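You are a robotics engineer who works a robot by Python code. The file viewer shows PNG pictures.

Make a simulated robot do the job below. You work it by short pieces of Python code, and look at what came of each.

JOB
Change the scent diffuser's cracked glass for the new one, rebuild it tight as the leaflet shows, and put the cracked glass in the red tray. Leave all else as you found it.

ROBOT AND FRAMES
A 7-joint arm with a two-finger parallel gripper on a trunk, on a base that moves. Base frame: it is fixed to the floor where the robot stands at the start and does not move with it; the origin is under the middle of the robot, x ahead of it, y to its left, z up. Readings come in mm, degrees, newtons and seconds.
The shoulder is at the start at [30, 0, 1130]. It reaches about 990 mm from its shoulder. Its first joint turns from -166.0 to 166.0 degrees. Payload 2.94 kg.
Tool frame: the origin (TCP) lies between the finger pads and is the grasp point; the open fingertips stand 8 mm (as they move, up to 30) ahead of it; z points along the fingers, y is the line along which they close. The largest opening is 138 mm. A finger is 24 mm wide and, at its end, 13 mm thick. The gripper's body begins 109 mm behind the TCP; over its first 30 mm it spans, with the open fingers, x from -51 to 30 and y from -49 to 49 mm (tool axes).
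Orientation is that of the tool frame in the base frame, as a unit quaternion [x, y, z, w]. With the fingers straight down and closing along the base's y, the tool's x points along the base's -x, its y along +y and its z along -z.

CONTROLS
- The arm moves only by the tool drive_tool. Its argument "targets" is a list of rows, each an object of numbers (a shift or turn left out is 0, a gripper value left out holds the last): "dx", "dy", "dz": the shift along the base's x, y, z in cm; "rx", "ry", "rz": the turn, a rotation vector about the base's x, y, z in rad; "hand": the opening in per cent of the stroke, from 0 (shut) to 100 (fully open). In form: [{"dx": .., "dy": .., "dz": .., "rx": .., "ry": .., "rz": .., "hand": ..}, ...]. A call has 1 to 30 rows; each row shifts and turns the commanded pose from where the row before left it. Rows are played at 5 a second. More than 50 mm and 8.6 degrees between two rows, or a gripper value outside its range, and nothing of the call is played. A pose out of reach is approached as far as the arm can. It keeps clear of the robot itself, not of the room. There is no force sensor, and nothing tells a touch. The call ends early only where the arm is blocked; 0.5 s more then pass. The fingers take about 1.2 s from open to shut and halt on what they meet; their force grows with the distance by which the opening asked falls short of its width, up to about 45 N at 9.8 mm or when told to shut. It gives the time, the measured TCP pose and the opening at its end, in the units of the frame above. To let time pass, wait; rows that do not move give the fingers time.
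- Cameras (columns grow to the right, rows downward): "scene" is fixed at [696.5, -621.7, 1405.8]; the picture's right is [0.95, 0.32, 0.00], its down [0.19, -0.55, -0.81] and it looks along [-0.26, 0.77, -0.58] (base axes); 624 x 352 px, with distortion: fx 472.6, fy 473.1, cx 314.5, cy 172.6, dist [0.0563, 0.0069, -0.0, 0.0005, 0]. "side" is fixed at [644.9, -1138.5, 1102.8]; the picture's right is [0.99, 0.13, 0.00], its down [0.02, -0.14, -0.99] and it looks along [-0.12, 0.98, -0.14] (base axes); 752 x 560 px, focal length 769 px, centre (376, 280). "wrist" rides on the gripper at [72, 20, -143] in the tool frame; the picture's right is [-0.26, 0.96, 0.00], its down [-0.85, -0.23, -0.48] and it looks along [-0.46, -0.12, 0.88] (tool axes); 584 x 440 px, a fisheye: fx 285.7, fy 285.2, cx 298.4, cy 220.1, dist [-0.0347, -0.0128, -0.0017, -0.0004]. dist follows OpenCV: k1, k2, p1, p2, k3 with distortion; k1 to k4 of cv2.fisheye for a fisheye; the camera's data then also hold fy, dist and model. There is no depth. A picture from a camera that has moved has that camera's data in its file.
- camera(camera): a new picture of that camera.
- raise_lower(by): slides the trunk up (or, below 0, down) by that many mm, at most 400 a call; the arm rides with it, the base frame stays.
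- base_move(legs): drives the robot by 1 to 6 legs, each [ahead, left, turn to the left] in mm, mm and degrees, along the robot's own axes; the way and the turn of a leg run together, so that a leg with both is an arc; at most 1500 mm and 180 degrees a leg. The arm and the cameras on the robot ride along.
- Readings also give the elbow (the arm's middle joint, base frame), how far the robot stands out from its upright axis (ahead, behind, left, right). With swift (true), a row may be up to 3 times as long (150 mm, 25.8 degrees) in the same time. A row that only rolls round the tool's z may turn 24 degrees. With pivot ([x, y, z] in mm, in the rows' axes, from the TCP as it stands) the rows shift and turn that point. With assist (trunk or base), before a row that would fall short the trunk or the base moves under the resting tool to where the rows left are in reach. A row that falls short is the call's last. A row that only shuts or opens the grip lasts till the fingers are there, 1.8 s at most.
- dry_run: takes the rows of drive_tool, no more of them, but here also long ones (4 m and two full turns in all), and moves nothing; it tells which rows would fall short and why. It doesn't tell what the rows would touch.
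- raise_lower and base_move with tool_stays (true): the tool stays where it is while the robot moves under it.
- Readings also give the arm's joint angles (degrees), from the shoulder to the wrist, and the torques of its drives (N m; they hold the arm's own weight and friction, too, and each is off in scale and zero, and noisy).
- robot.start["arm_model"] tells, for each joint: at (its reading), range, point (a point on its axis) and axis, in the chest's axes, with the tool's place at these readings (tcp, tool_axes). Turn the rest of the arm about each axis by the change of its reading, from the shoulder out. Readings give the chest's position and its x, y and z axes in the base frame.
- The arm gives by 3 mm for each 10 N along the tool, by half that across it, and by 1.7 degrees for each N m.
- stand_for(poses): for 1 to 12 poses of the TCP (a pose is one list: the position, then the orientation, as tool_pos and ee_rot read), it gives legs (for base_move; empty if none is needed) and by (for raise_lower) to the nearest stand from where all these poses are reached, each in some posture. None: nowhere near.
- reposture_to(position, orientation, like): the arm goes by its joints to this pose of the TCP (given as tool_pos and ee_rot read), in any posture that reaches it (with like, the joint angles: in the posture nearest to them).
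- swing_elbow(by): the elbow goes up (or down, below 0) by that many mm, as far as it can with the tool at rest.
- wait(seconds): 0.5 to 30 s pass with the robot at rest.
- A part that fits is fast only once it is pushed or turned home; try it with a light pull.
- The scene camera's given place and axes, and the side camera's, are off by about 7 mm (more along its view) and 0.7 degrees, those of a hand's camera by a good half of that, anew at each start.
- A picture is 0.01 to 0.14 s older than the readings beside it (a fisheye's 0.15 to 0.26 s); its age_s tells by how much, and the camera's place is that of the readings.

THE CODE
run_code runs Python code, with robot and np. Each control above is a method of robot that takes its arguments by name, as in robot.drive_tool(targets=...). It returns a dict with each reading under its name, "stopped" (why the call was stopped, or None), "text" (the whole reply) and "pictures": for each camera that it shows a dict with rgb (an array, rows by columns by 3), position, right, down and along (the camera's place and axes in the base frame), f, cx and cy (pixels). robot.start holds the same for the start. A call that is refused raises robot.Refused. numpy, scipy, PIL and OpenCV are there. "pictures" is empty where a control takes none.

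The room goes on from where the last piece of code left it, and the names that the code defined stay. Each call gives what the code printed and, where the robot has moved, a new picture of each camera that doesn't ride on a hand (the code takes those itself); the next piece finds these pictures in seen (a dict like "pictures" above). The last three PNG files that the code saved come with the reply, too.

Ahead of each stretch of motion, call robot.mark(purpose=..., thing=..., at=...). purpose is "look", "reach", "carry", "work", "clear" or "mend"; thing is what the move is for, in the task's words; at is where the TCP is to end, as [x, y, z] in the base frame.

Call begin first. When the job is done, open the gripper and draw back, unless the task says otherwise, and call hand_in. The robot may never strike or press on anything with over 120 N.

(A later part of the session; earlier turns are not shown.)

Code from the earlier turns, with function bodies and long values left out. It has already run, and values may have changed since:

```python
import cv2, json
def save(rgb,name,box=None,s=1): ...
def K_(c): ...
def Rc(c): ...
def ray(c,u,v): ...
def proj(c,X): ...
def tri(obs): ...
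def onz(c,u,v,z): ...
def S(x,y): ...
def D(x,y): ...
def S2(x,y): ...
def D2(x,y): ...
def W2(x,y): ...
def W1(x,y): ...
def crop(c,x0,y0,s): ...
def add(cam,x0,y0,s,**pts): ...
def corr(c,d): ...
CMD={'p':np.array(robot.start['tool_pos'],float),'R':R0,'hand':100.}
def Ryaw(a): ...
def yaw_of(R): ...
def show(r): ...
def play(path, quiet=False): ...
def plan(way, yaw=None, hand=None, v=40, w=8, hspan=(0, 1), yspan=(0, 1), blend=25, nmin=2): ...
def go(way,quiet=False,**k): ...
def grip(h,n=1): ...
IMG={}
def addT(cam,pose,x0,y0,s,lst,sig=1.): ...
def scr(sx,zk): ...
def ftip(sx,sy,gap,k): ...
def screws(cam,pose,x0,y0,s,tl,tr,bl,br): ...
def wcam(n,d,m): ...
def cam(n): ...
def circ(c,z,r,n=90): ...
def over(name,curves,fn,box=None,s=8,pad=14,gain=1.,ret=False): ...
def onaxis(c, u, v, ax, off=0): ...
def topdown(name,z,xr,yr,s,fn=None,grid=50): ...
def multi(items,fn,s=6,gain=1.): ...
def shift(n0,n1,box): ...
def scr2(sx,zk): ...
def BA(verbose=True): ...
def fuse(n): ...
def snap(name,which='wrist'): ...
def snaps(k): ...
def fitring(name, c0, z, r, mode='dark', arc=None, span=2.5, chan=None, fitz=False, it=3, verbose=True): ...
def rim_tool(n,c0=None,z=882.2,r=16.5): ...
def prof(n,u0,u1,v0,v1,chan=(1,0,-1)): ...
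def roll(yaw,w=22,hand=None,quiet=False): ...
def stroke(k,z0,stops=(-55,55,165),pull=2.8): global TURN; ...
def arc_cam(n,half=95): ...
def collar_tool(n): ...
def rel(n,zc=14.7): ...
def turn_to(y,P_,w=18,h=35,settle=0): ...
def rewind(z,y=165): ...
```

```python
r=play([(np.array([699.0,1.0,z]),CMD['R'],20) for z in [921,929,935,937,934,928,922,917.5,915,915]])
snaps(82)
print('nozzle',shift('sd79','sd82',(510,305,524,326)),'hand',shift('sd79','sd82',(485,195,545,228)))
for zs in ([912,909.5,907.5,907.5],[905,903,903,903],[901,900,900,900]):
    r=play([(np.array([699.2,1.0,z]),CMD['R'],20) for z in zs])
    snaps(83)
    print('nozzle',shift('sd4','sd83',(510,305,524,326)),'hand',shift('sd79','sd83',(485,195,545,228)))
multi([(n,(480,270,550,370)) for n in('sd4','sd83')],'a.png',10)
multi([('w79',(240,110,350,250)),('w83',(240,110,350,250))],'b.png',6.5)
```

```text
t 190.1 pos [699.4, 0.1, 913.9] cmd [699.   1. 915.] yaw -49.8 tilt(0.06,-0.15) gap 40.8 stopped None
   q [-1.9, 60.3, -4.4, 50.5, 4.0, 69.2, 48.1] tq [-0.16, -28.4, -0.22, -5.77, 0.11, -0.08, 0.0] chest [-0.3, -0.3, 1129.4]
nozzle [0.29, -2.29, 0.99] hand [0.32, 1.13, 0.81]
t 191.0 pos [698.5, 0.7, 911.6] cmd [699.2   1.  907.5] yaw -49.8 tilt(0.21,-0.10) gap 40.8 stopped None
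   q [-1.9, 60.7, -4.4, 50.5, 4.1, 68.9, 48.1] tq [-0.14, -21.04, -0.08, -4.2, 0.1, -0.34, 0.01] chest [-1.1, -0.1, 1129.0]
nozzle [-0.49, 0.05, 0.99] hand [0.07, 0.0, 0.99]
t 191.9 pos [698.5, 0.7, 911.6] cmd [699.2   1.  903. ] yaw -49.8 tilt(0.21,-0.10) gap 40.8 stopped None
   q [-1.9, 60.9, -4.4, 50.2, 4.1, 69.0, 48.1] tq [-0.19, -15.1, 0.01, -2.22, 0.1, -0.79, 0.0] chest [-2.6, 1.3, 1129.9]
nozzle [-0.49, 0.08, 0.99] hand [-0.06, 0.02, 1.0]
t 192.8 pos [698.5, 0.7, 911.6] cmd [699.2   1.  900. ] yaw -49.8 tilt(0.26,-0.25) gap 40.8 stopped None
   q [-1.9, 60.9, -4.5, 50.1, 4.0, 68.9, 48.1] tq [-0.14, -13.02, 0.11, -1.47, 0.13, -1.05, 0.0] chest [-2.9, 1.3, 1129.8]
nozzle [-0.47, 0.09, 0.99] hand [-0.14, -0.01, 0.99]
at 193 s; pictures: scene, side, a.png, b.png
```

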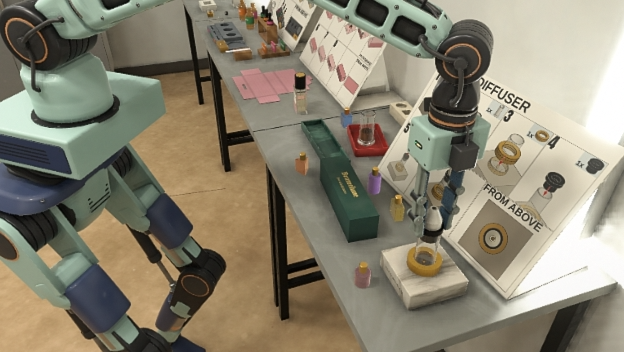

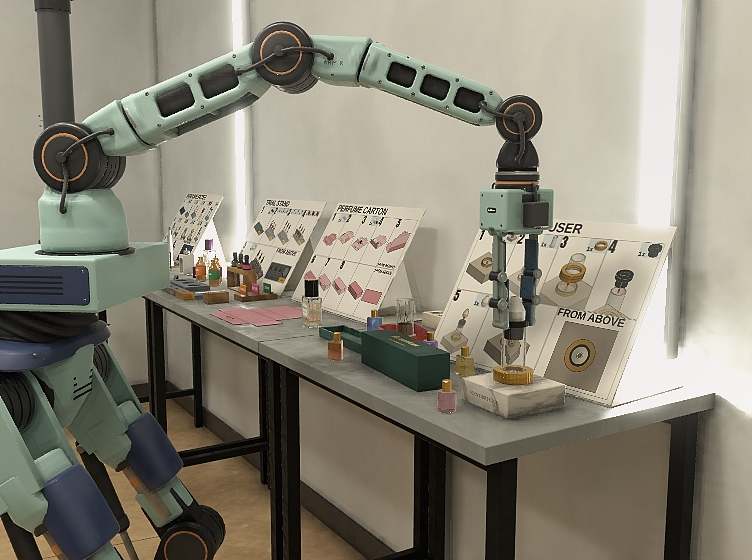

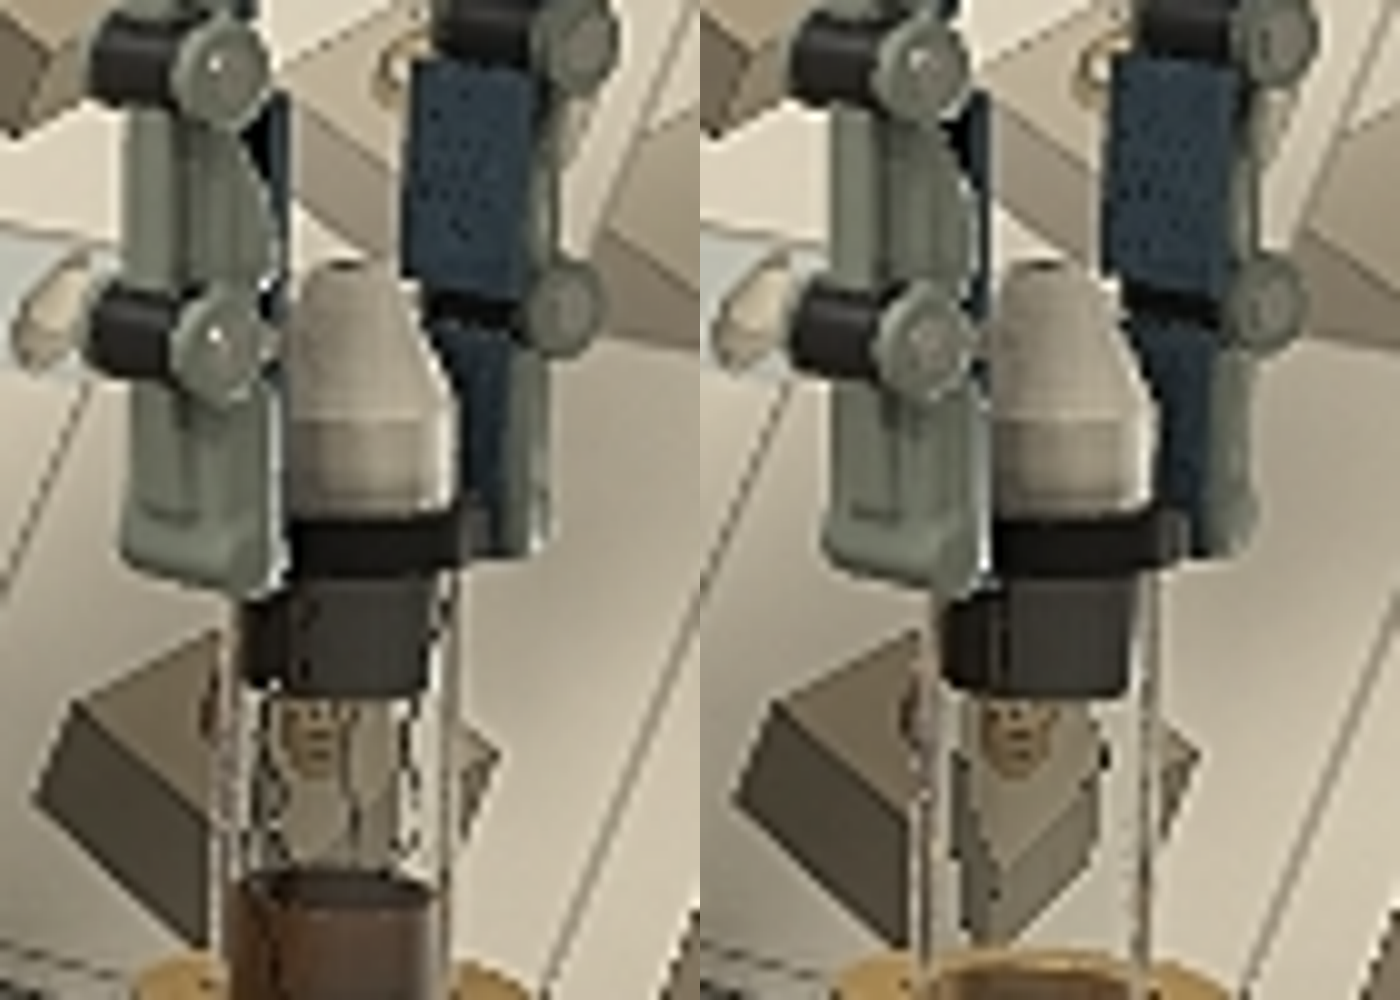

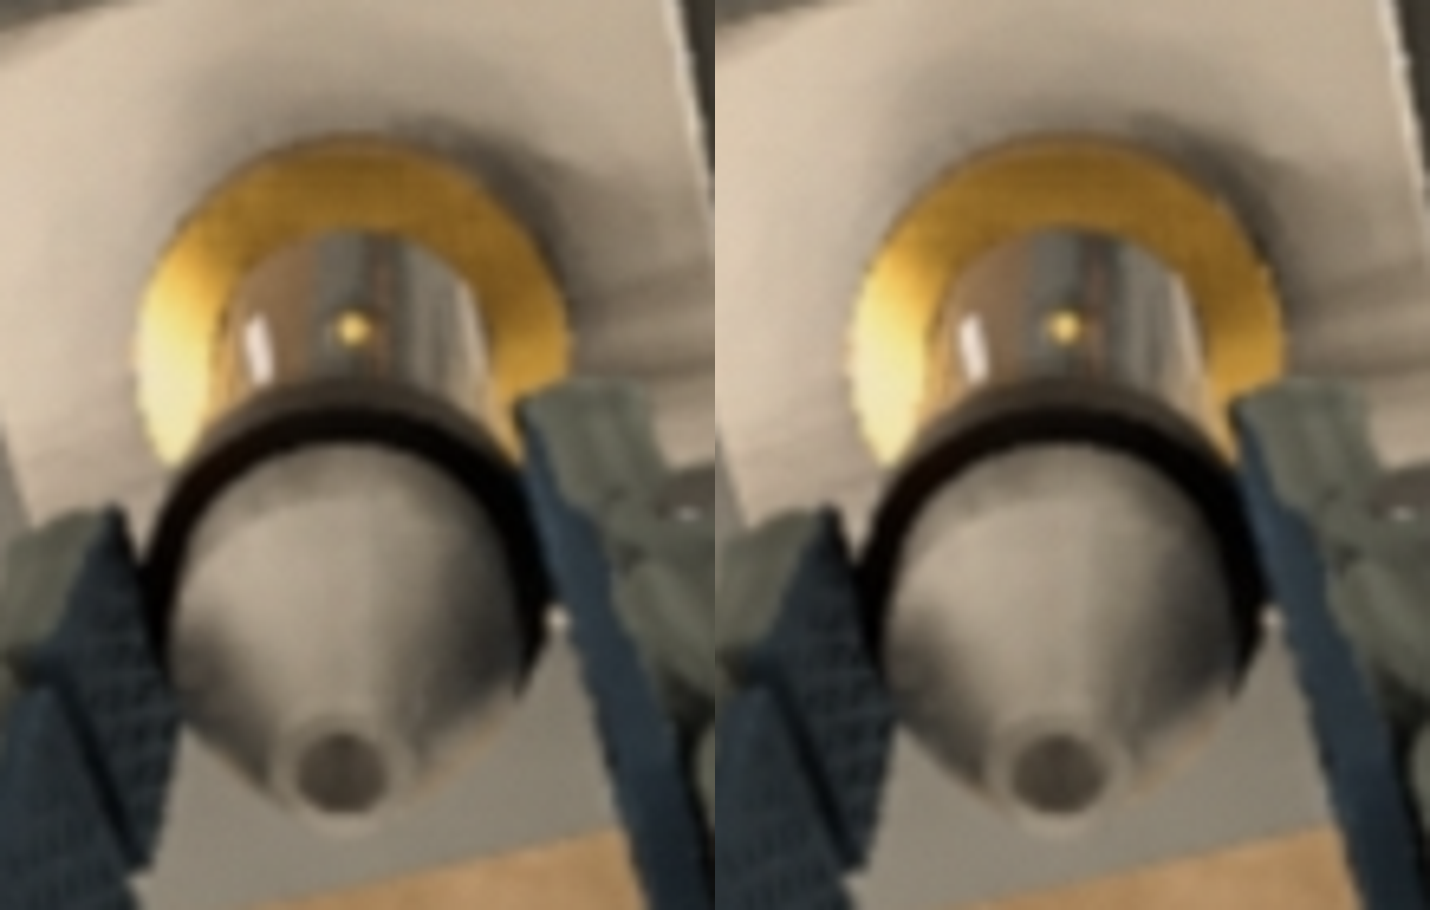

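```python
r=play([(np.array([699.2,1.0,z]),CMD['R'],20) for z in [904,908,911,911,911]])
for z in [912.3,913.2,914.1,915.0,915.9,916.8]:
    r=play([(np.array([699.2,1.0,z]),CMD['R'],20)]*2,quiet=True)
    snaps(84); a=shift('sd83','sd84',(510,305,524,326)); b=shift('sd83','sd84',(485,195,545,228))
    print(z,r['tool_pos'],r['joint torques'],'nozzle',a,'hand',b,r['chest position'])
    if r['joint torques'][1]<-30.2 or a[1]<-.7: break
multi([(n,(480,270,550,370)) for n in('sd83','sd84')],'a.png',10)
```

```text
t 193.9 pos [698.6, 0.7, 911.6] cmd [699.2   1.  911. ] yaw -49.8 tilt(0.21,-0.10) gap 40.8 stopped None
   q [-2.0, 60.5, -4.5, 50.7, 4.1, 68.8, 48.1] tq [-0.15, -25.15, -0.17, -5.26, 0.16, -0.2, -0.02] chest [1.2, -0.3, 1128.3]
912.3 [698.5, 0.7, 911.7] [0.02, -27.86, -0.15, -6.01, 0.13, 0.26, -0.02] nozzle [-0.04, -0.04, 1.0] hand [0.46, -0.05, 0.98] [1.5, -0.3, 1128.3]
913.2 [700.1, -0.1, 911.5] [-0.19, -28.39, -0.25, -6.19, 0.08, 0.1, 0.0] nozzle [-0.2, -0.28, 0.99] hand [0.59, -0.32, 0.97] [1.6, -0.3, 1128.3]
914.1 [699.2, -0.5, 913.3] [-0.14, -28.34, -0.25, -6.15, 0.11, 0.05, -0.01] nozzle [-0.07, -1.26, 0.99] hand [0.6, -1.28, 0.97] [1.5, -0.3, 1128.3]
at 196 s; pictures: scene, side, a.png
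```

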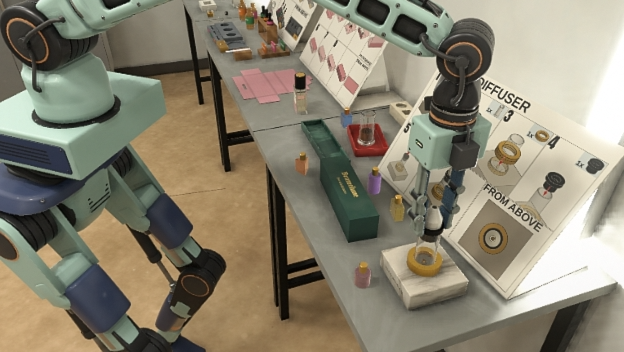

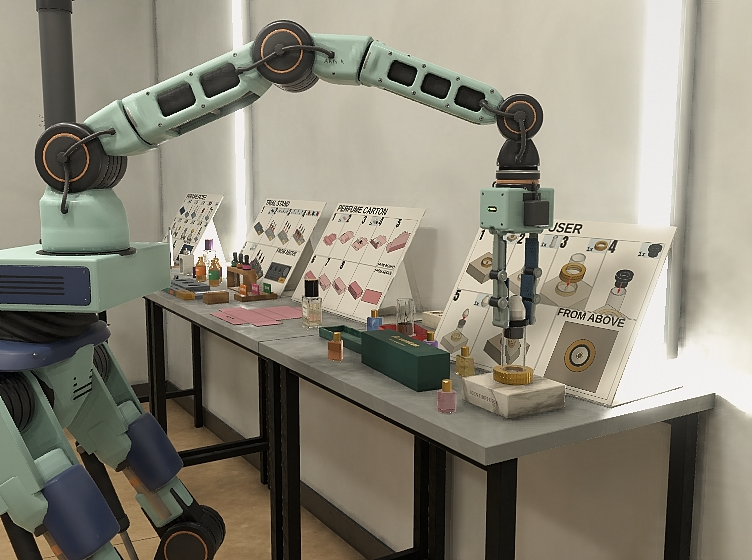

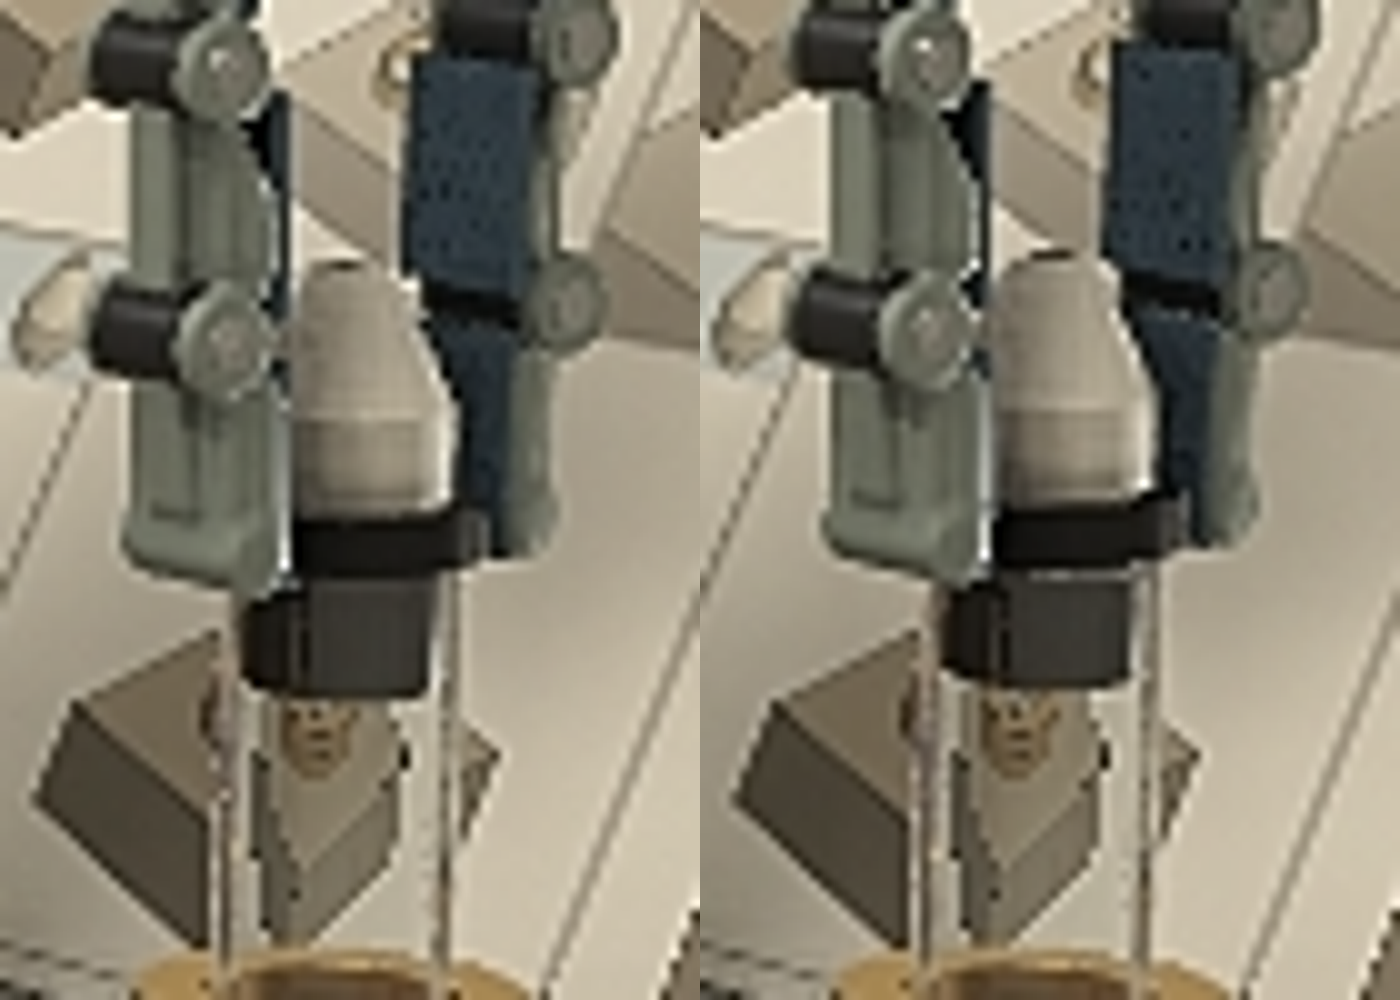

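```python
def sh2(n0,n1,box):
    out=[]
    a=cv2.GaussianBlur(cv2.cvtColor(IMG[n0]['rgb'],cv2.COLOR_RGB2GRAY).astype(np.float32),(0,0),.8);b=cv2.GaussianBlur(cv2.cvtColor(IMG[n1]['rgb'],cv2.COLOR_RGB2GRAY).astype(np.float32),(0,0),.8)
    t=a[box[1]:box[3],box[0]:box[2]]; M=np.array([[1,0,box[0]],[0,1,box[1]]],np.float32)
    cc,M=cv2.findTransformECC(t,b,M,cv2.MOTION_TRANSLATION,(3,100,1e-5),None,1)
    return np.round([M[0,2]-box[0],M[1,2]-box[1],cc],2).tolist()
for n in('sd2','sd3','sd4','sd5'):
    print(n,'stem',sh2('sd0',n,(503,333,526,342)) if n!='sd5' else '','stain',sh2('sd0',n,(499,353,528,366)),'collar',sh2('sd0',n,(490,366,537,388)))
for n in('sd8','sd12','sd14','sd18','sd21','sd24','sd26','sd30','sd31','sd35','sd36'): print(n,'stain',sh2('sd0',n,(502,353,525,364)))
multi([(n,(497,315,532,372)) for n in('sd0','sd3','sd4','sd8')],'a.png',11)
multi([(n,(497,315,532,372)) for n in('sd8','sd14','sd26','sd31')],'b.png',11)
```

```text
sd2 stem [-0.22, 0.08, 0.99] stain [-0.0, -0.05, 0.99] collar [-0.07, -0.18, 0.99]
sd3 stem [-0.22, 0.11, 0.99] stain [0.02, -0.06, 0.98] collar [-0.08, -0.14, 0.98]
sd4 stem [-0.43, 0.19, 0.98] stain [0.01, -0.06, 0.98] collar [-0.05, -0.13, 0.98]
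sd5 stem  stain [0.02, -0.05, 0.99] collar [-0.04, -0.17, 0.99]
sd8 stain [0.08, 0.01, 0.98]
sd12 stain [-0.09, 0.03, 0.97]
sd14 stain [0.05, -0.08, 0.99]
sd18 stain [-0.06, -0.04, 0.99]
sd21 stain [0.12, -0.12, 0.98]
sd24 stain [0.11, -0.03, 0.99]
sd26 stain [0.15, -0.05, 0.98]
sd30 stain [0.07, -0.04, 0.91]
sd31 stain [0.24, -0.12, 0.97]
sd35 stain [0.25, -0.14, 0.96]
sd36 stain [0.35, -0.11, 0.96]
at 196 s; pictures: a.png, b.png
```

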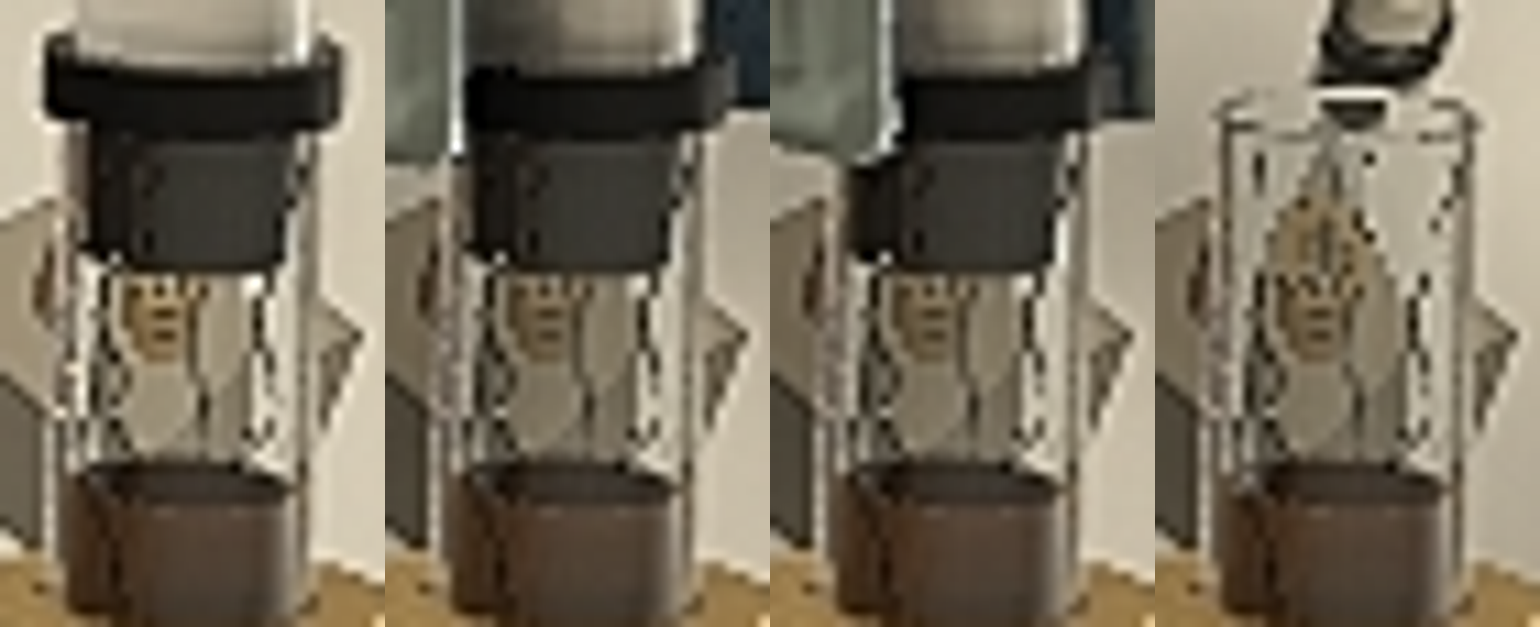

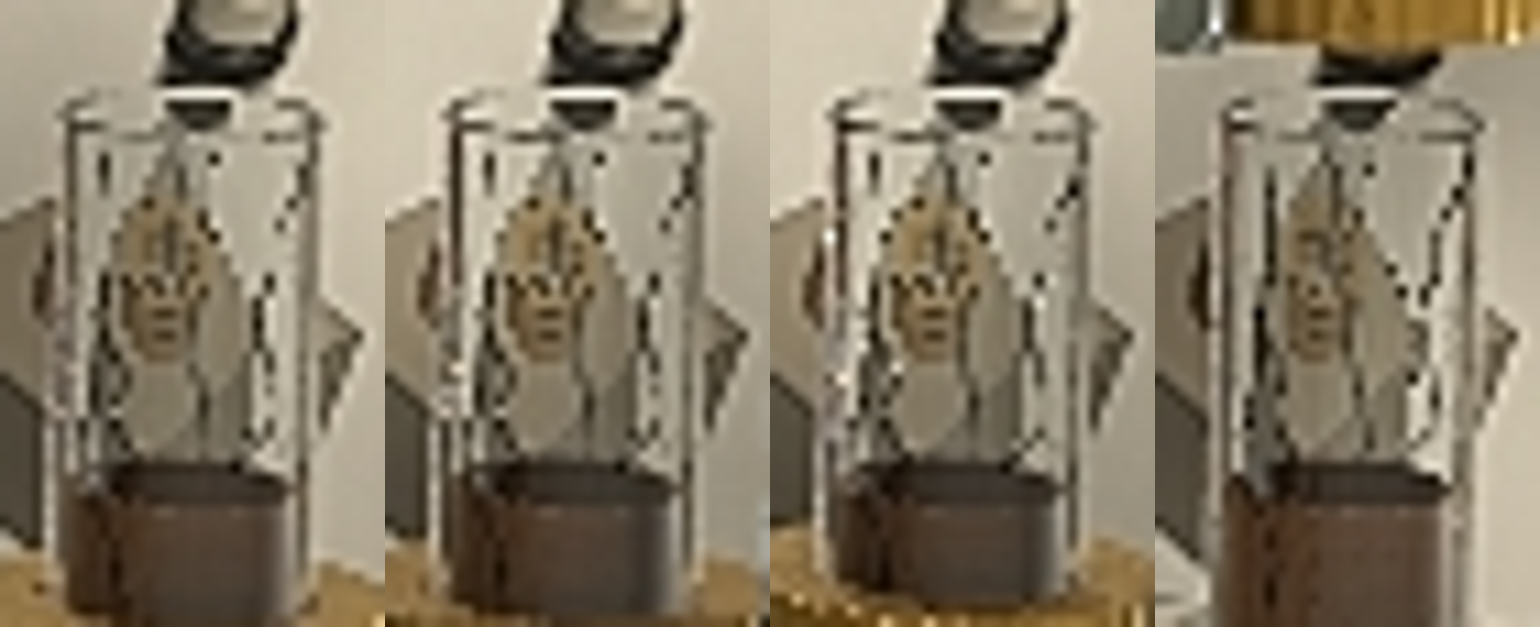

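```python
r=play([(np.array([699.4,1.0,z]),CMD['R'],20) for z in [912,909.5,908,908,910.5]])
robot.mark(purpose='clear',thing='the rebuilt scent diffuser',at=[590,-50,1010])
r=grip(45)
snaps(85)
print('nozzle',shift('sd3','sd85',(510,305,524,326)))
multi([(n,(480,270,550,370)) for n in('sd3','sd85')],'a.png',10)
multi([('w3',(240,110,350,250)),('w85',(240,110,350,250))],'b.png',6.5)
```

```text
t 196.7 pos [698.8, -0.4, 910.8] cmd [699.4   1.  910.5] yaw -49.8 tilt(0.21,-0.10) gap 40.8 stopped None
   q [-2.0, 60.6, -4.5, 50.6, 4.1, 68.8, 48.1] tq [-0.12, -25.83, -0.12, -5.07, 0.14, -0.07, -0.01] chest [1.1, -0.3, 1128.3]
t 197.5 pos [699.7, 0.4, 909.7] cmd [699.4   1.  910.5] yaw -49.8 tilt(0.21,-0.10) gap 61.7 stopped None
   q [-2.0, 60.6, -4.5, 50.8, 4.1, 68.6, 48.1] tq [-0.14, -27.94, -0.22, -5.83, 0.11, 0.09, -0.02] chest [1.5, -0.3, 1128.3]
nozzle [-0.19, 0.02, 1.0]
at 198 s; pictures: scene, side, a.png, b.png
```

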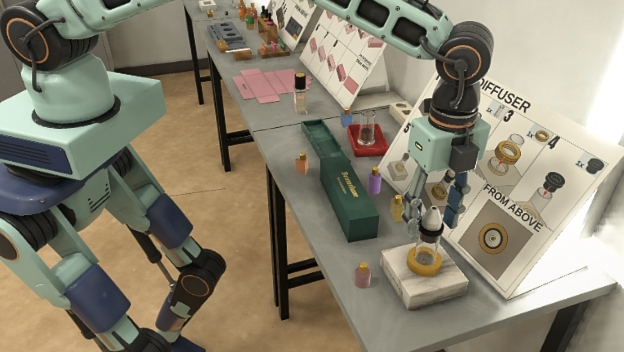

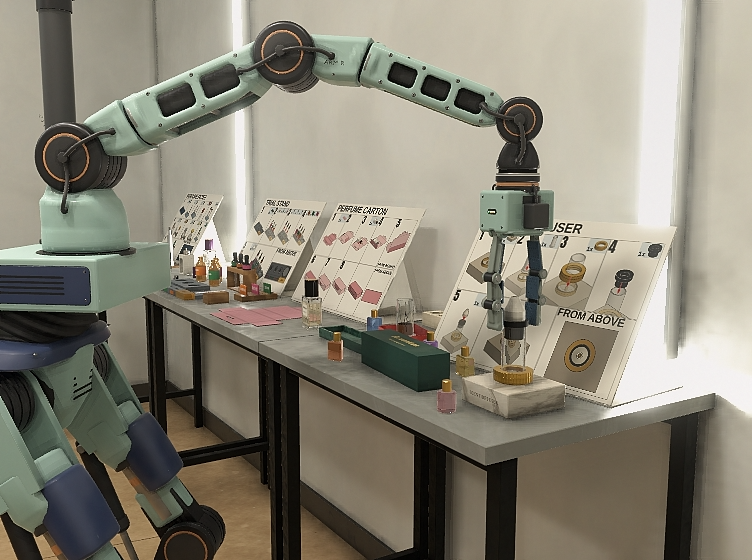

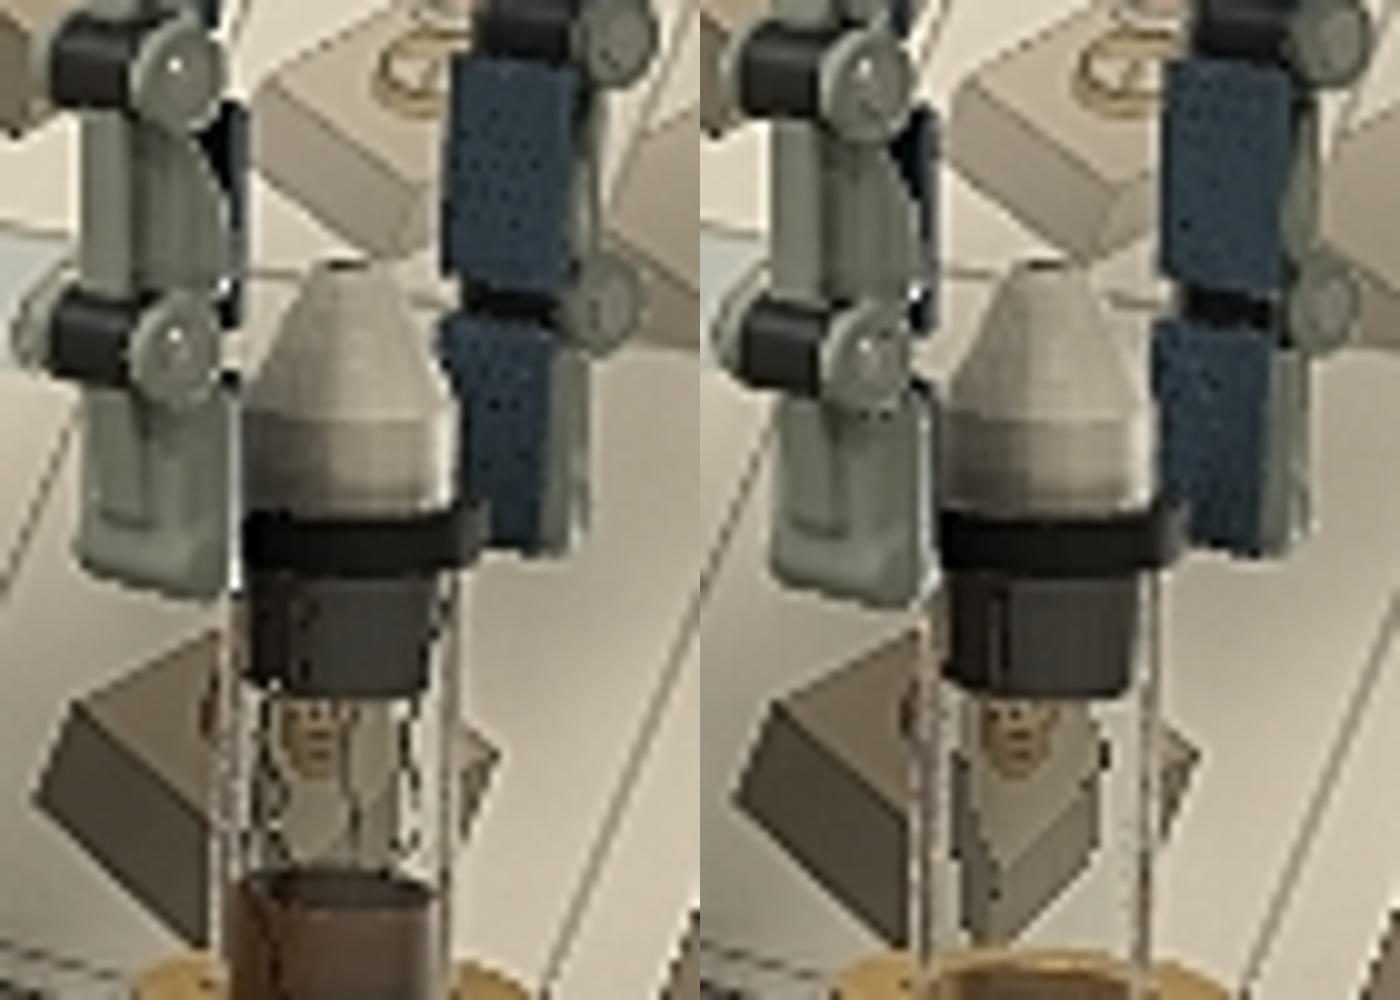

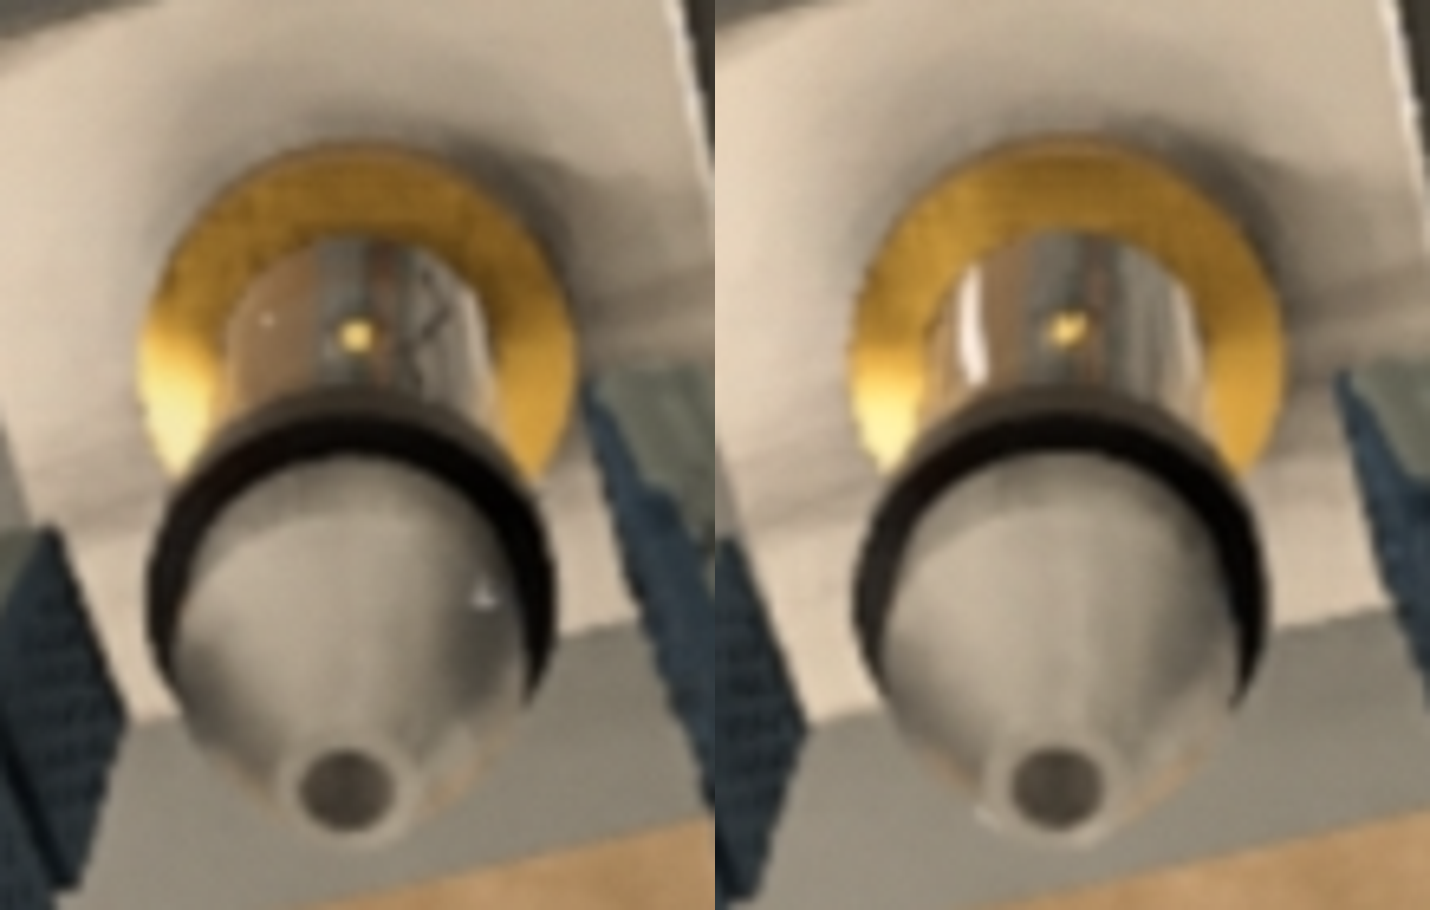

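```python
r=go([(699.4,1.0,990),(570,-70,1025)],hand=100,hspan=(.35,1),v=35,blend=25)
snaps(86)
multi([(n,(455,285,575,425)) for n in('sd0','sd86')],'a.png',6)
multi([(n,(260,80,480,330)) for n in('sc0','sc86')],'b.png',3.3)
multi([(n,(280,260,480,430)) for n in('sd0','sd86')],'c.png',3.6)
for nm,box in dict(pink=(434,378,460,415),yellow=(455,345,475,378),box=(358,335,452,392),orange=(326,330,346,362),blue=(365,308,384,332),base=(466,388,570,422),nozzle=(502,295,530,330),collar=(490,366,537,388),leaflet=(560,220,670,400)).items(): print(nm,sh2('sd0','sd86',box))
```

```text
t 199.8 pos [567.7, -71.3, 1024.7] cmd [ 570.  -70. 1025.] yaw -49.8 tilt(-0.10,-0.21) gap 138.2 stopped None
   q [3.1, 31.1, -6.1, 85.3, 3.3, 63.9, 39.9] tq [-0.25, -20.33, -0.39, -5.91, 0.03, 0.16, 0.02] chest [1.6, -0.3, 1128.3]
pink [-0.04, -0.03, 0.98]
yellow [-0.19, -0.13, 0.92]
box [0.03, -0.06, 0.97]
orange [0.0, -0.0, 0.98]
blue [-0.05, -0.03, 1.0]
base [-0.18, -0.09, 0.98]
nozzle [-0.15, 0.03, 0.99]
collar [-0.15, 0.04, 0.86]
leaflet [0.01, -0.02, 0.99]
at 200 s; pictures: scene, side, a.png, b.png, c.png
```

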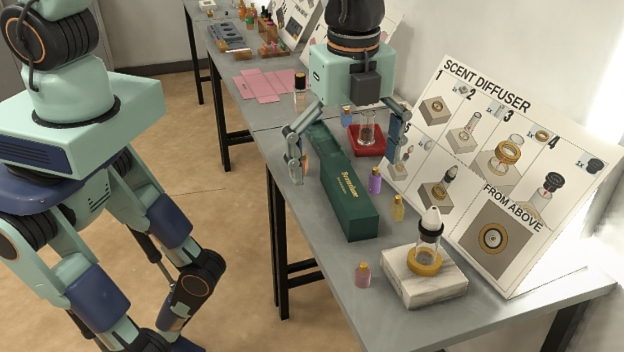

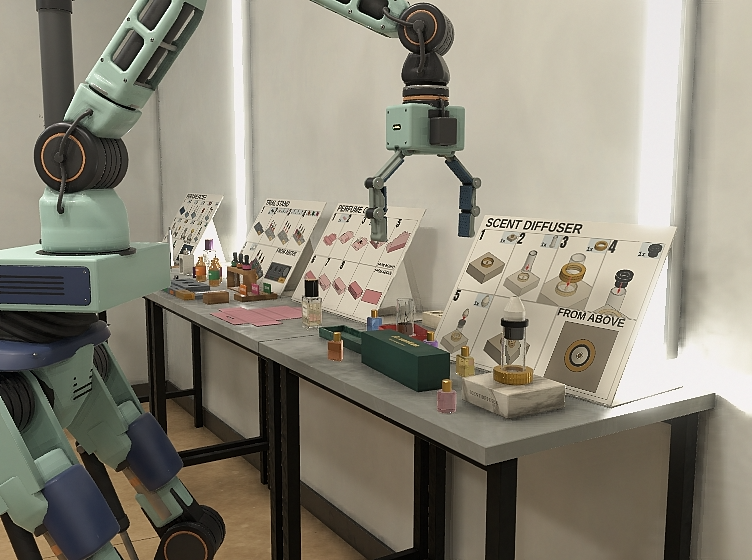

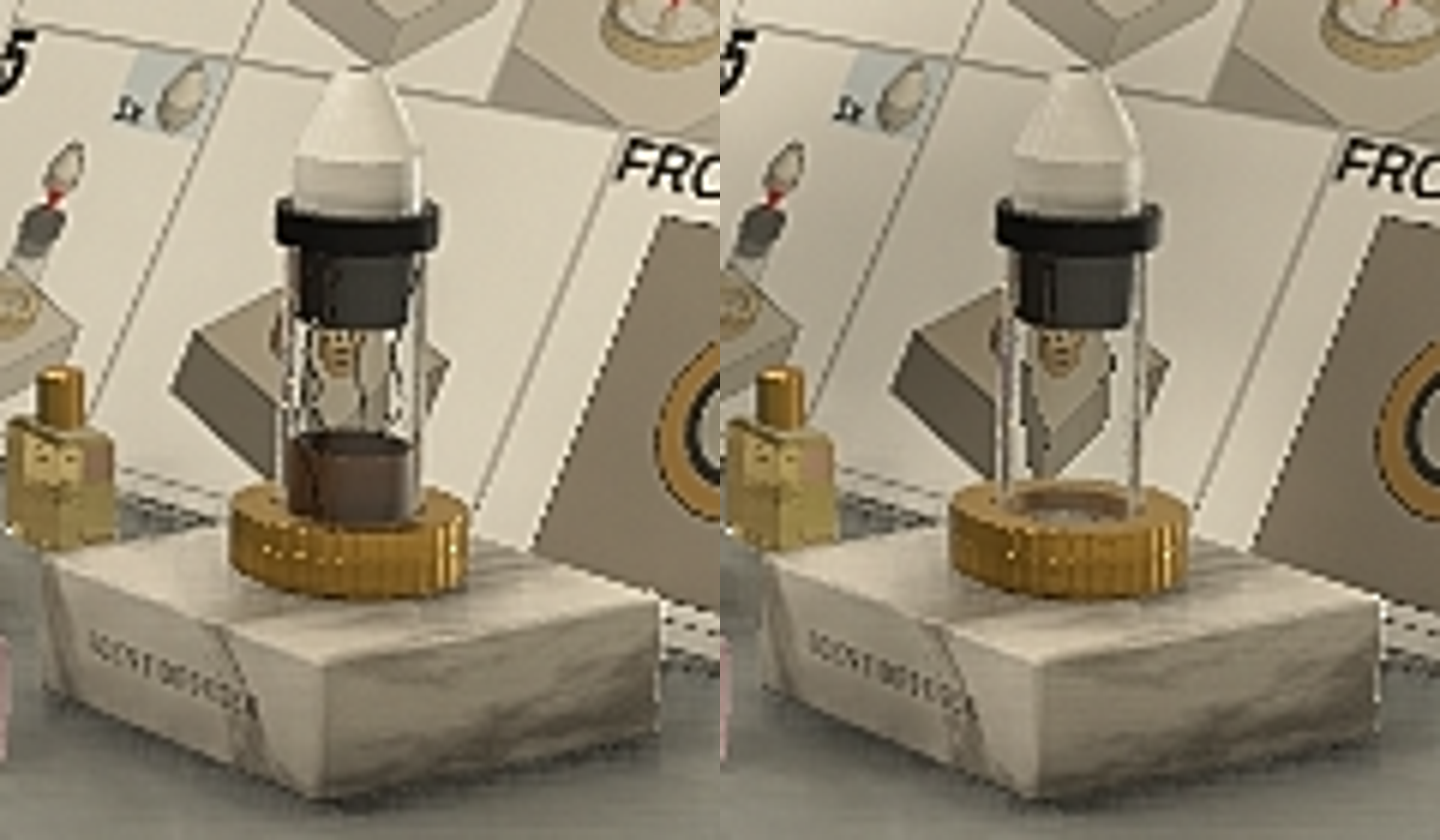

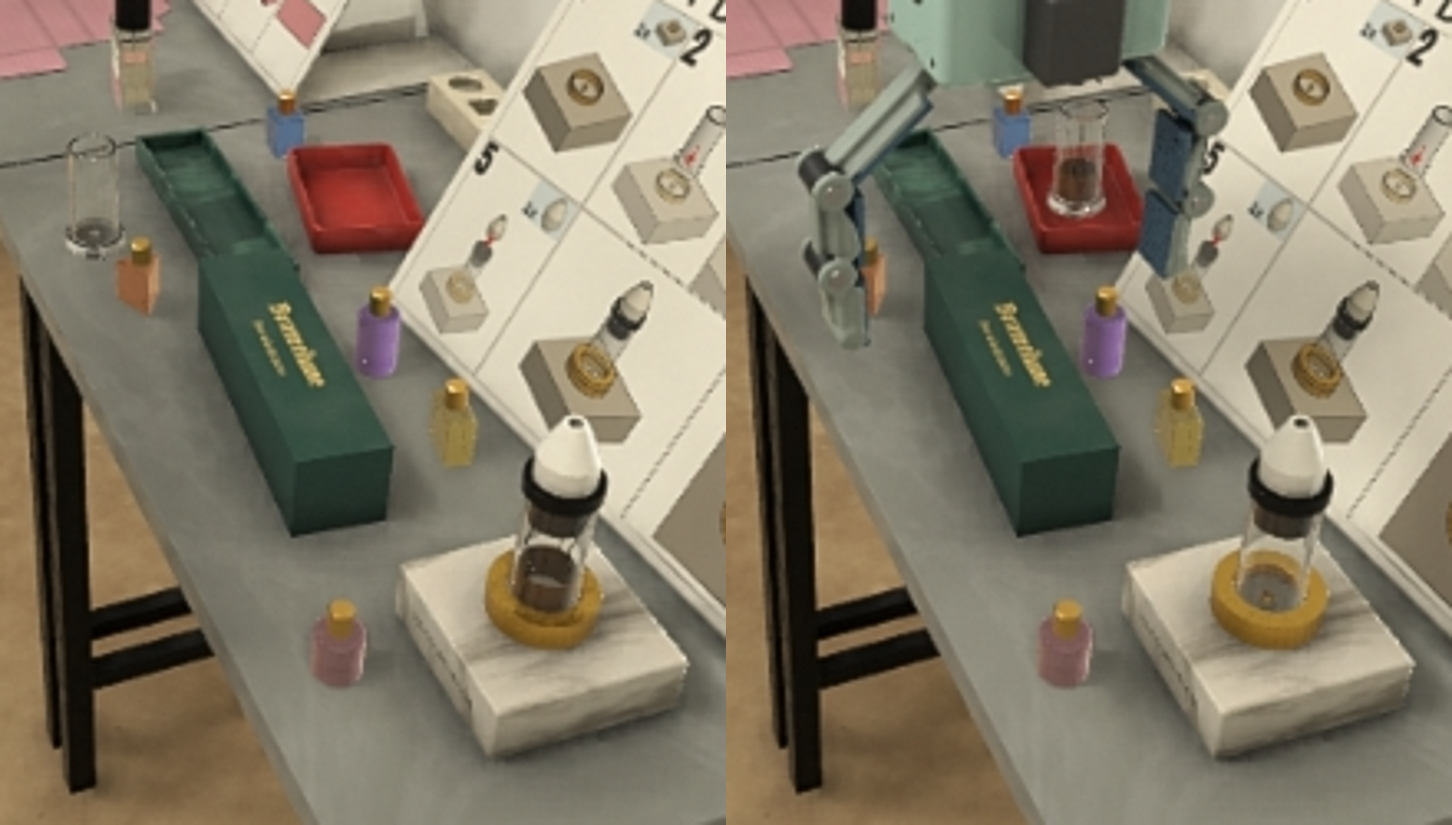

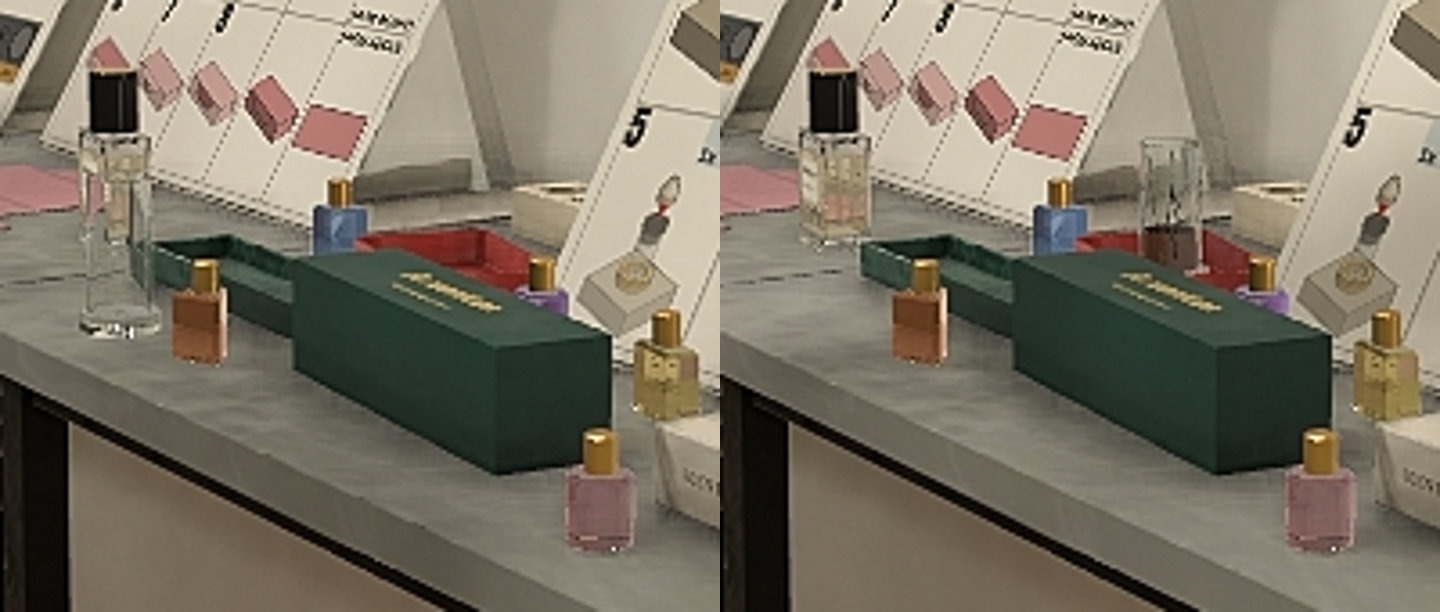

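Request:
hand_in()

```text
Handed in.
```

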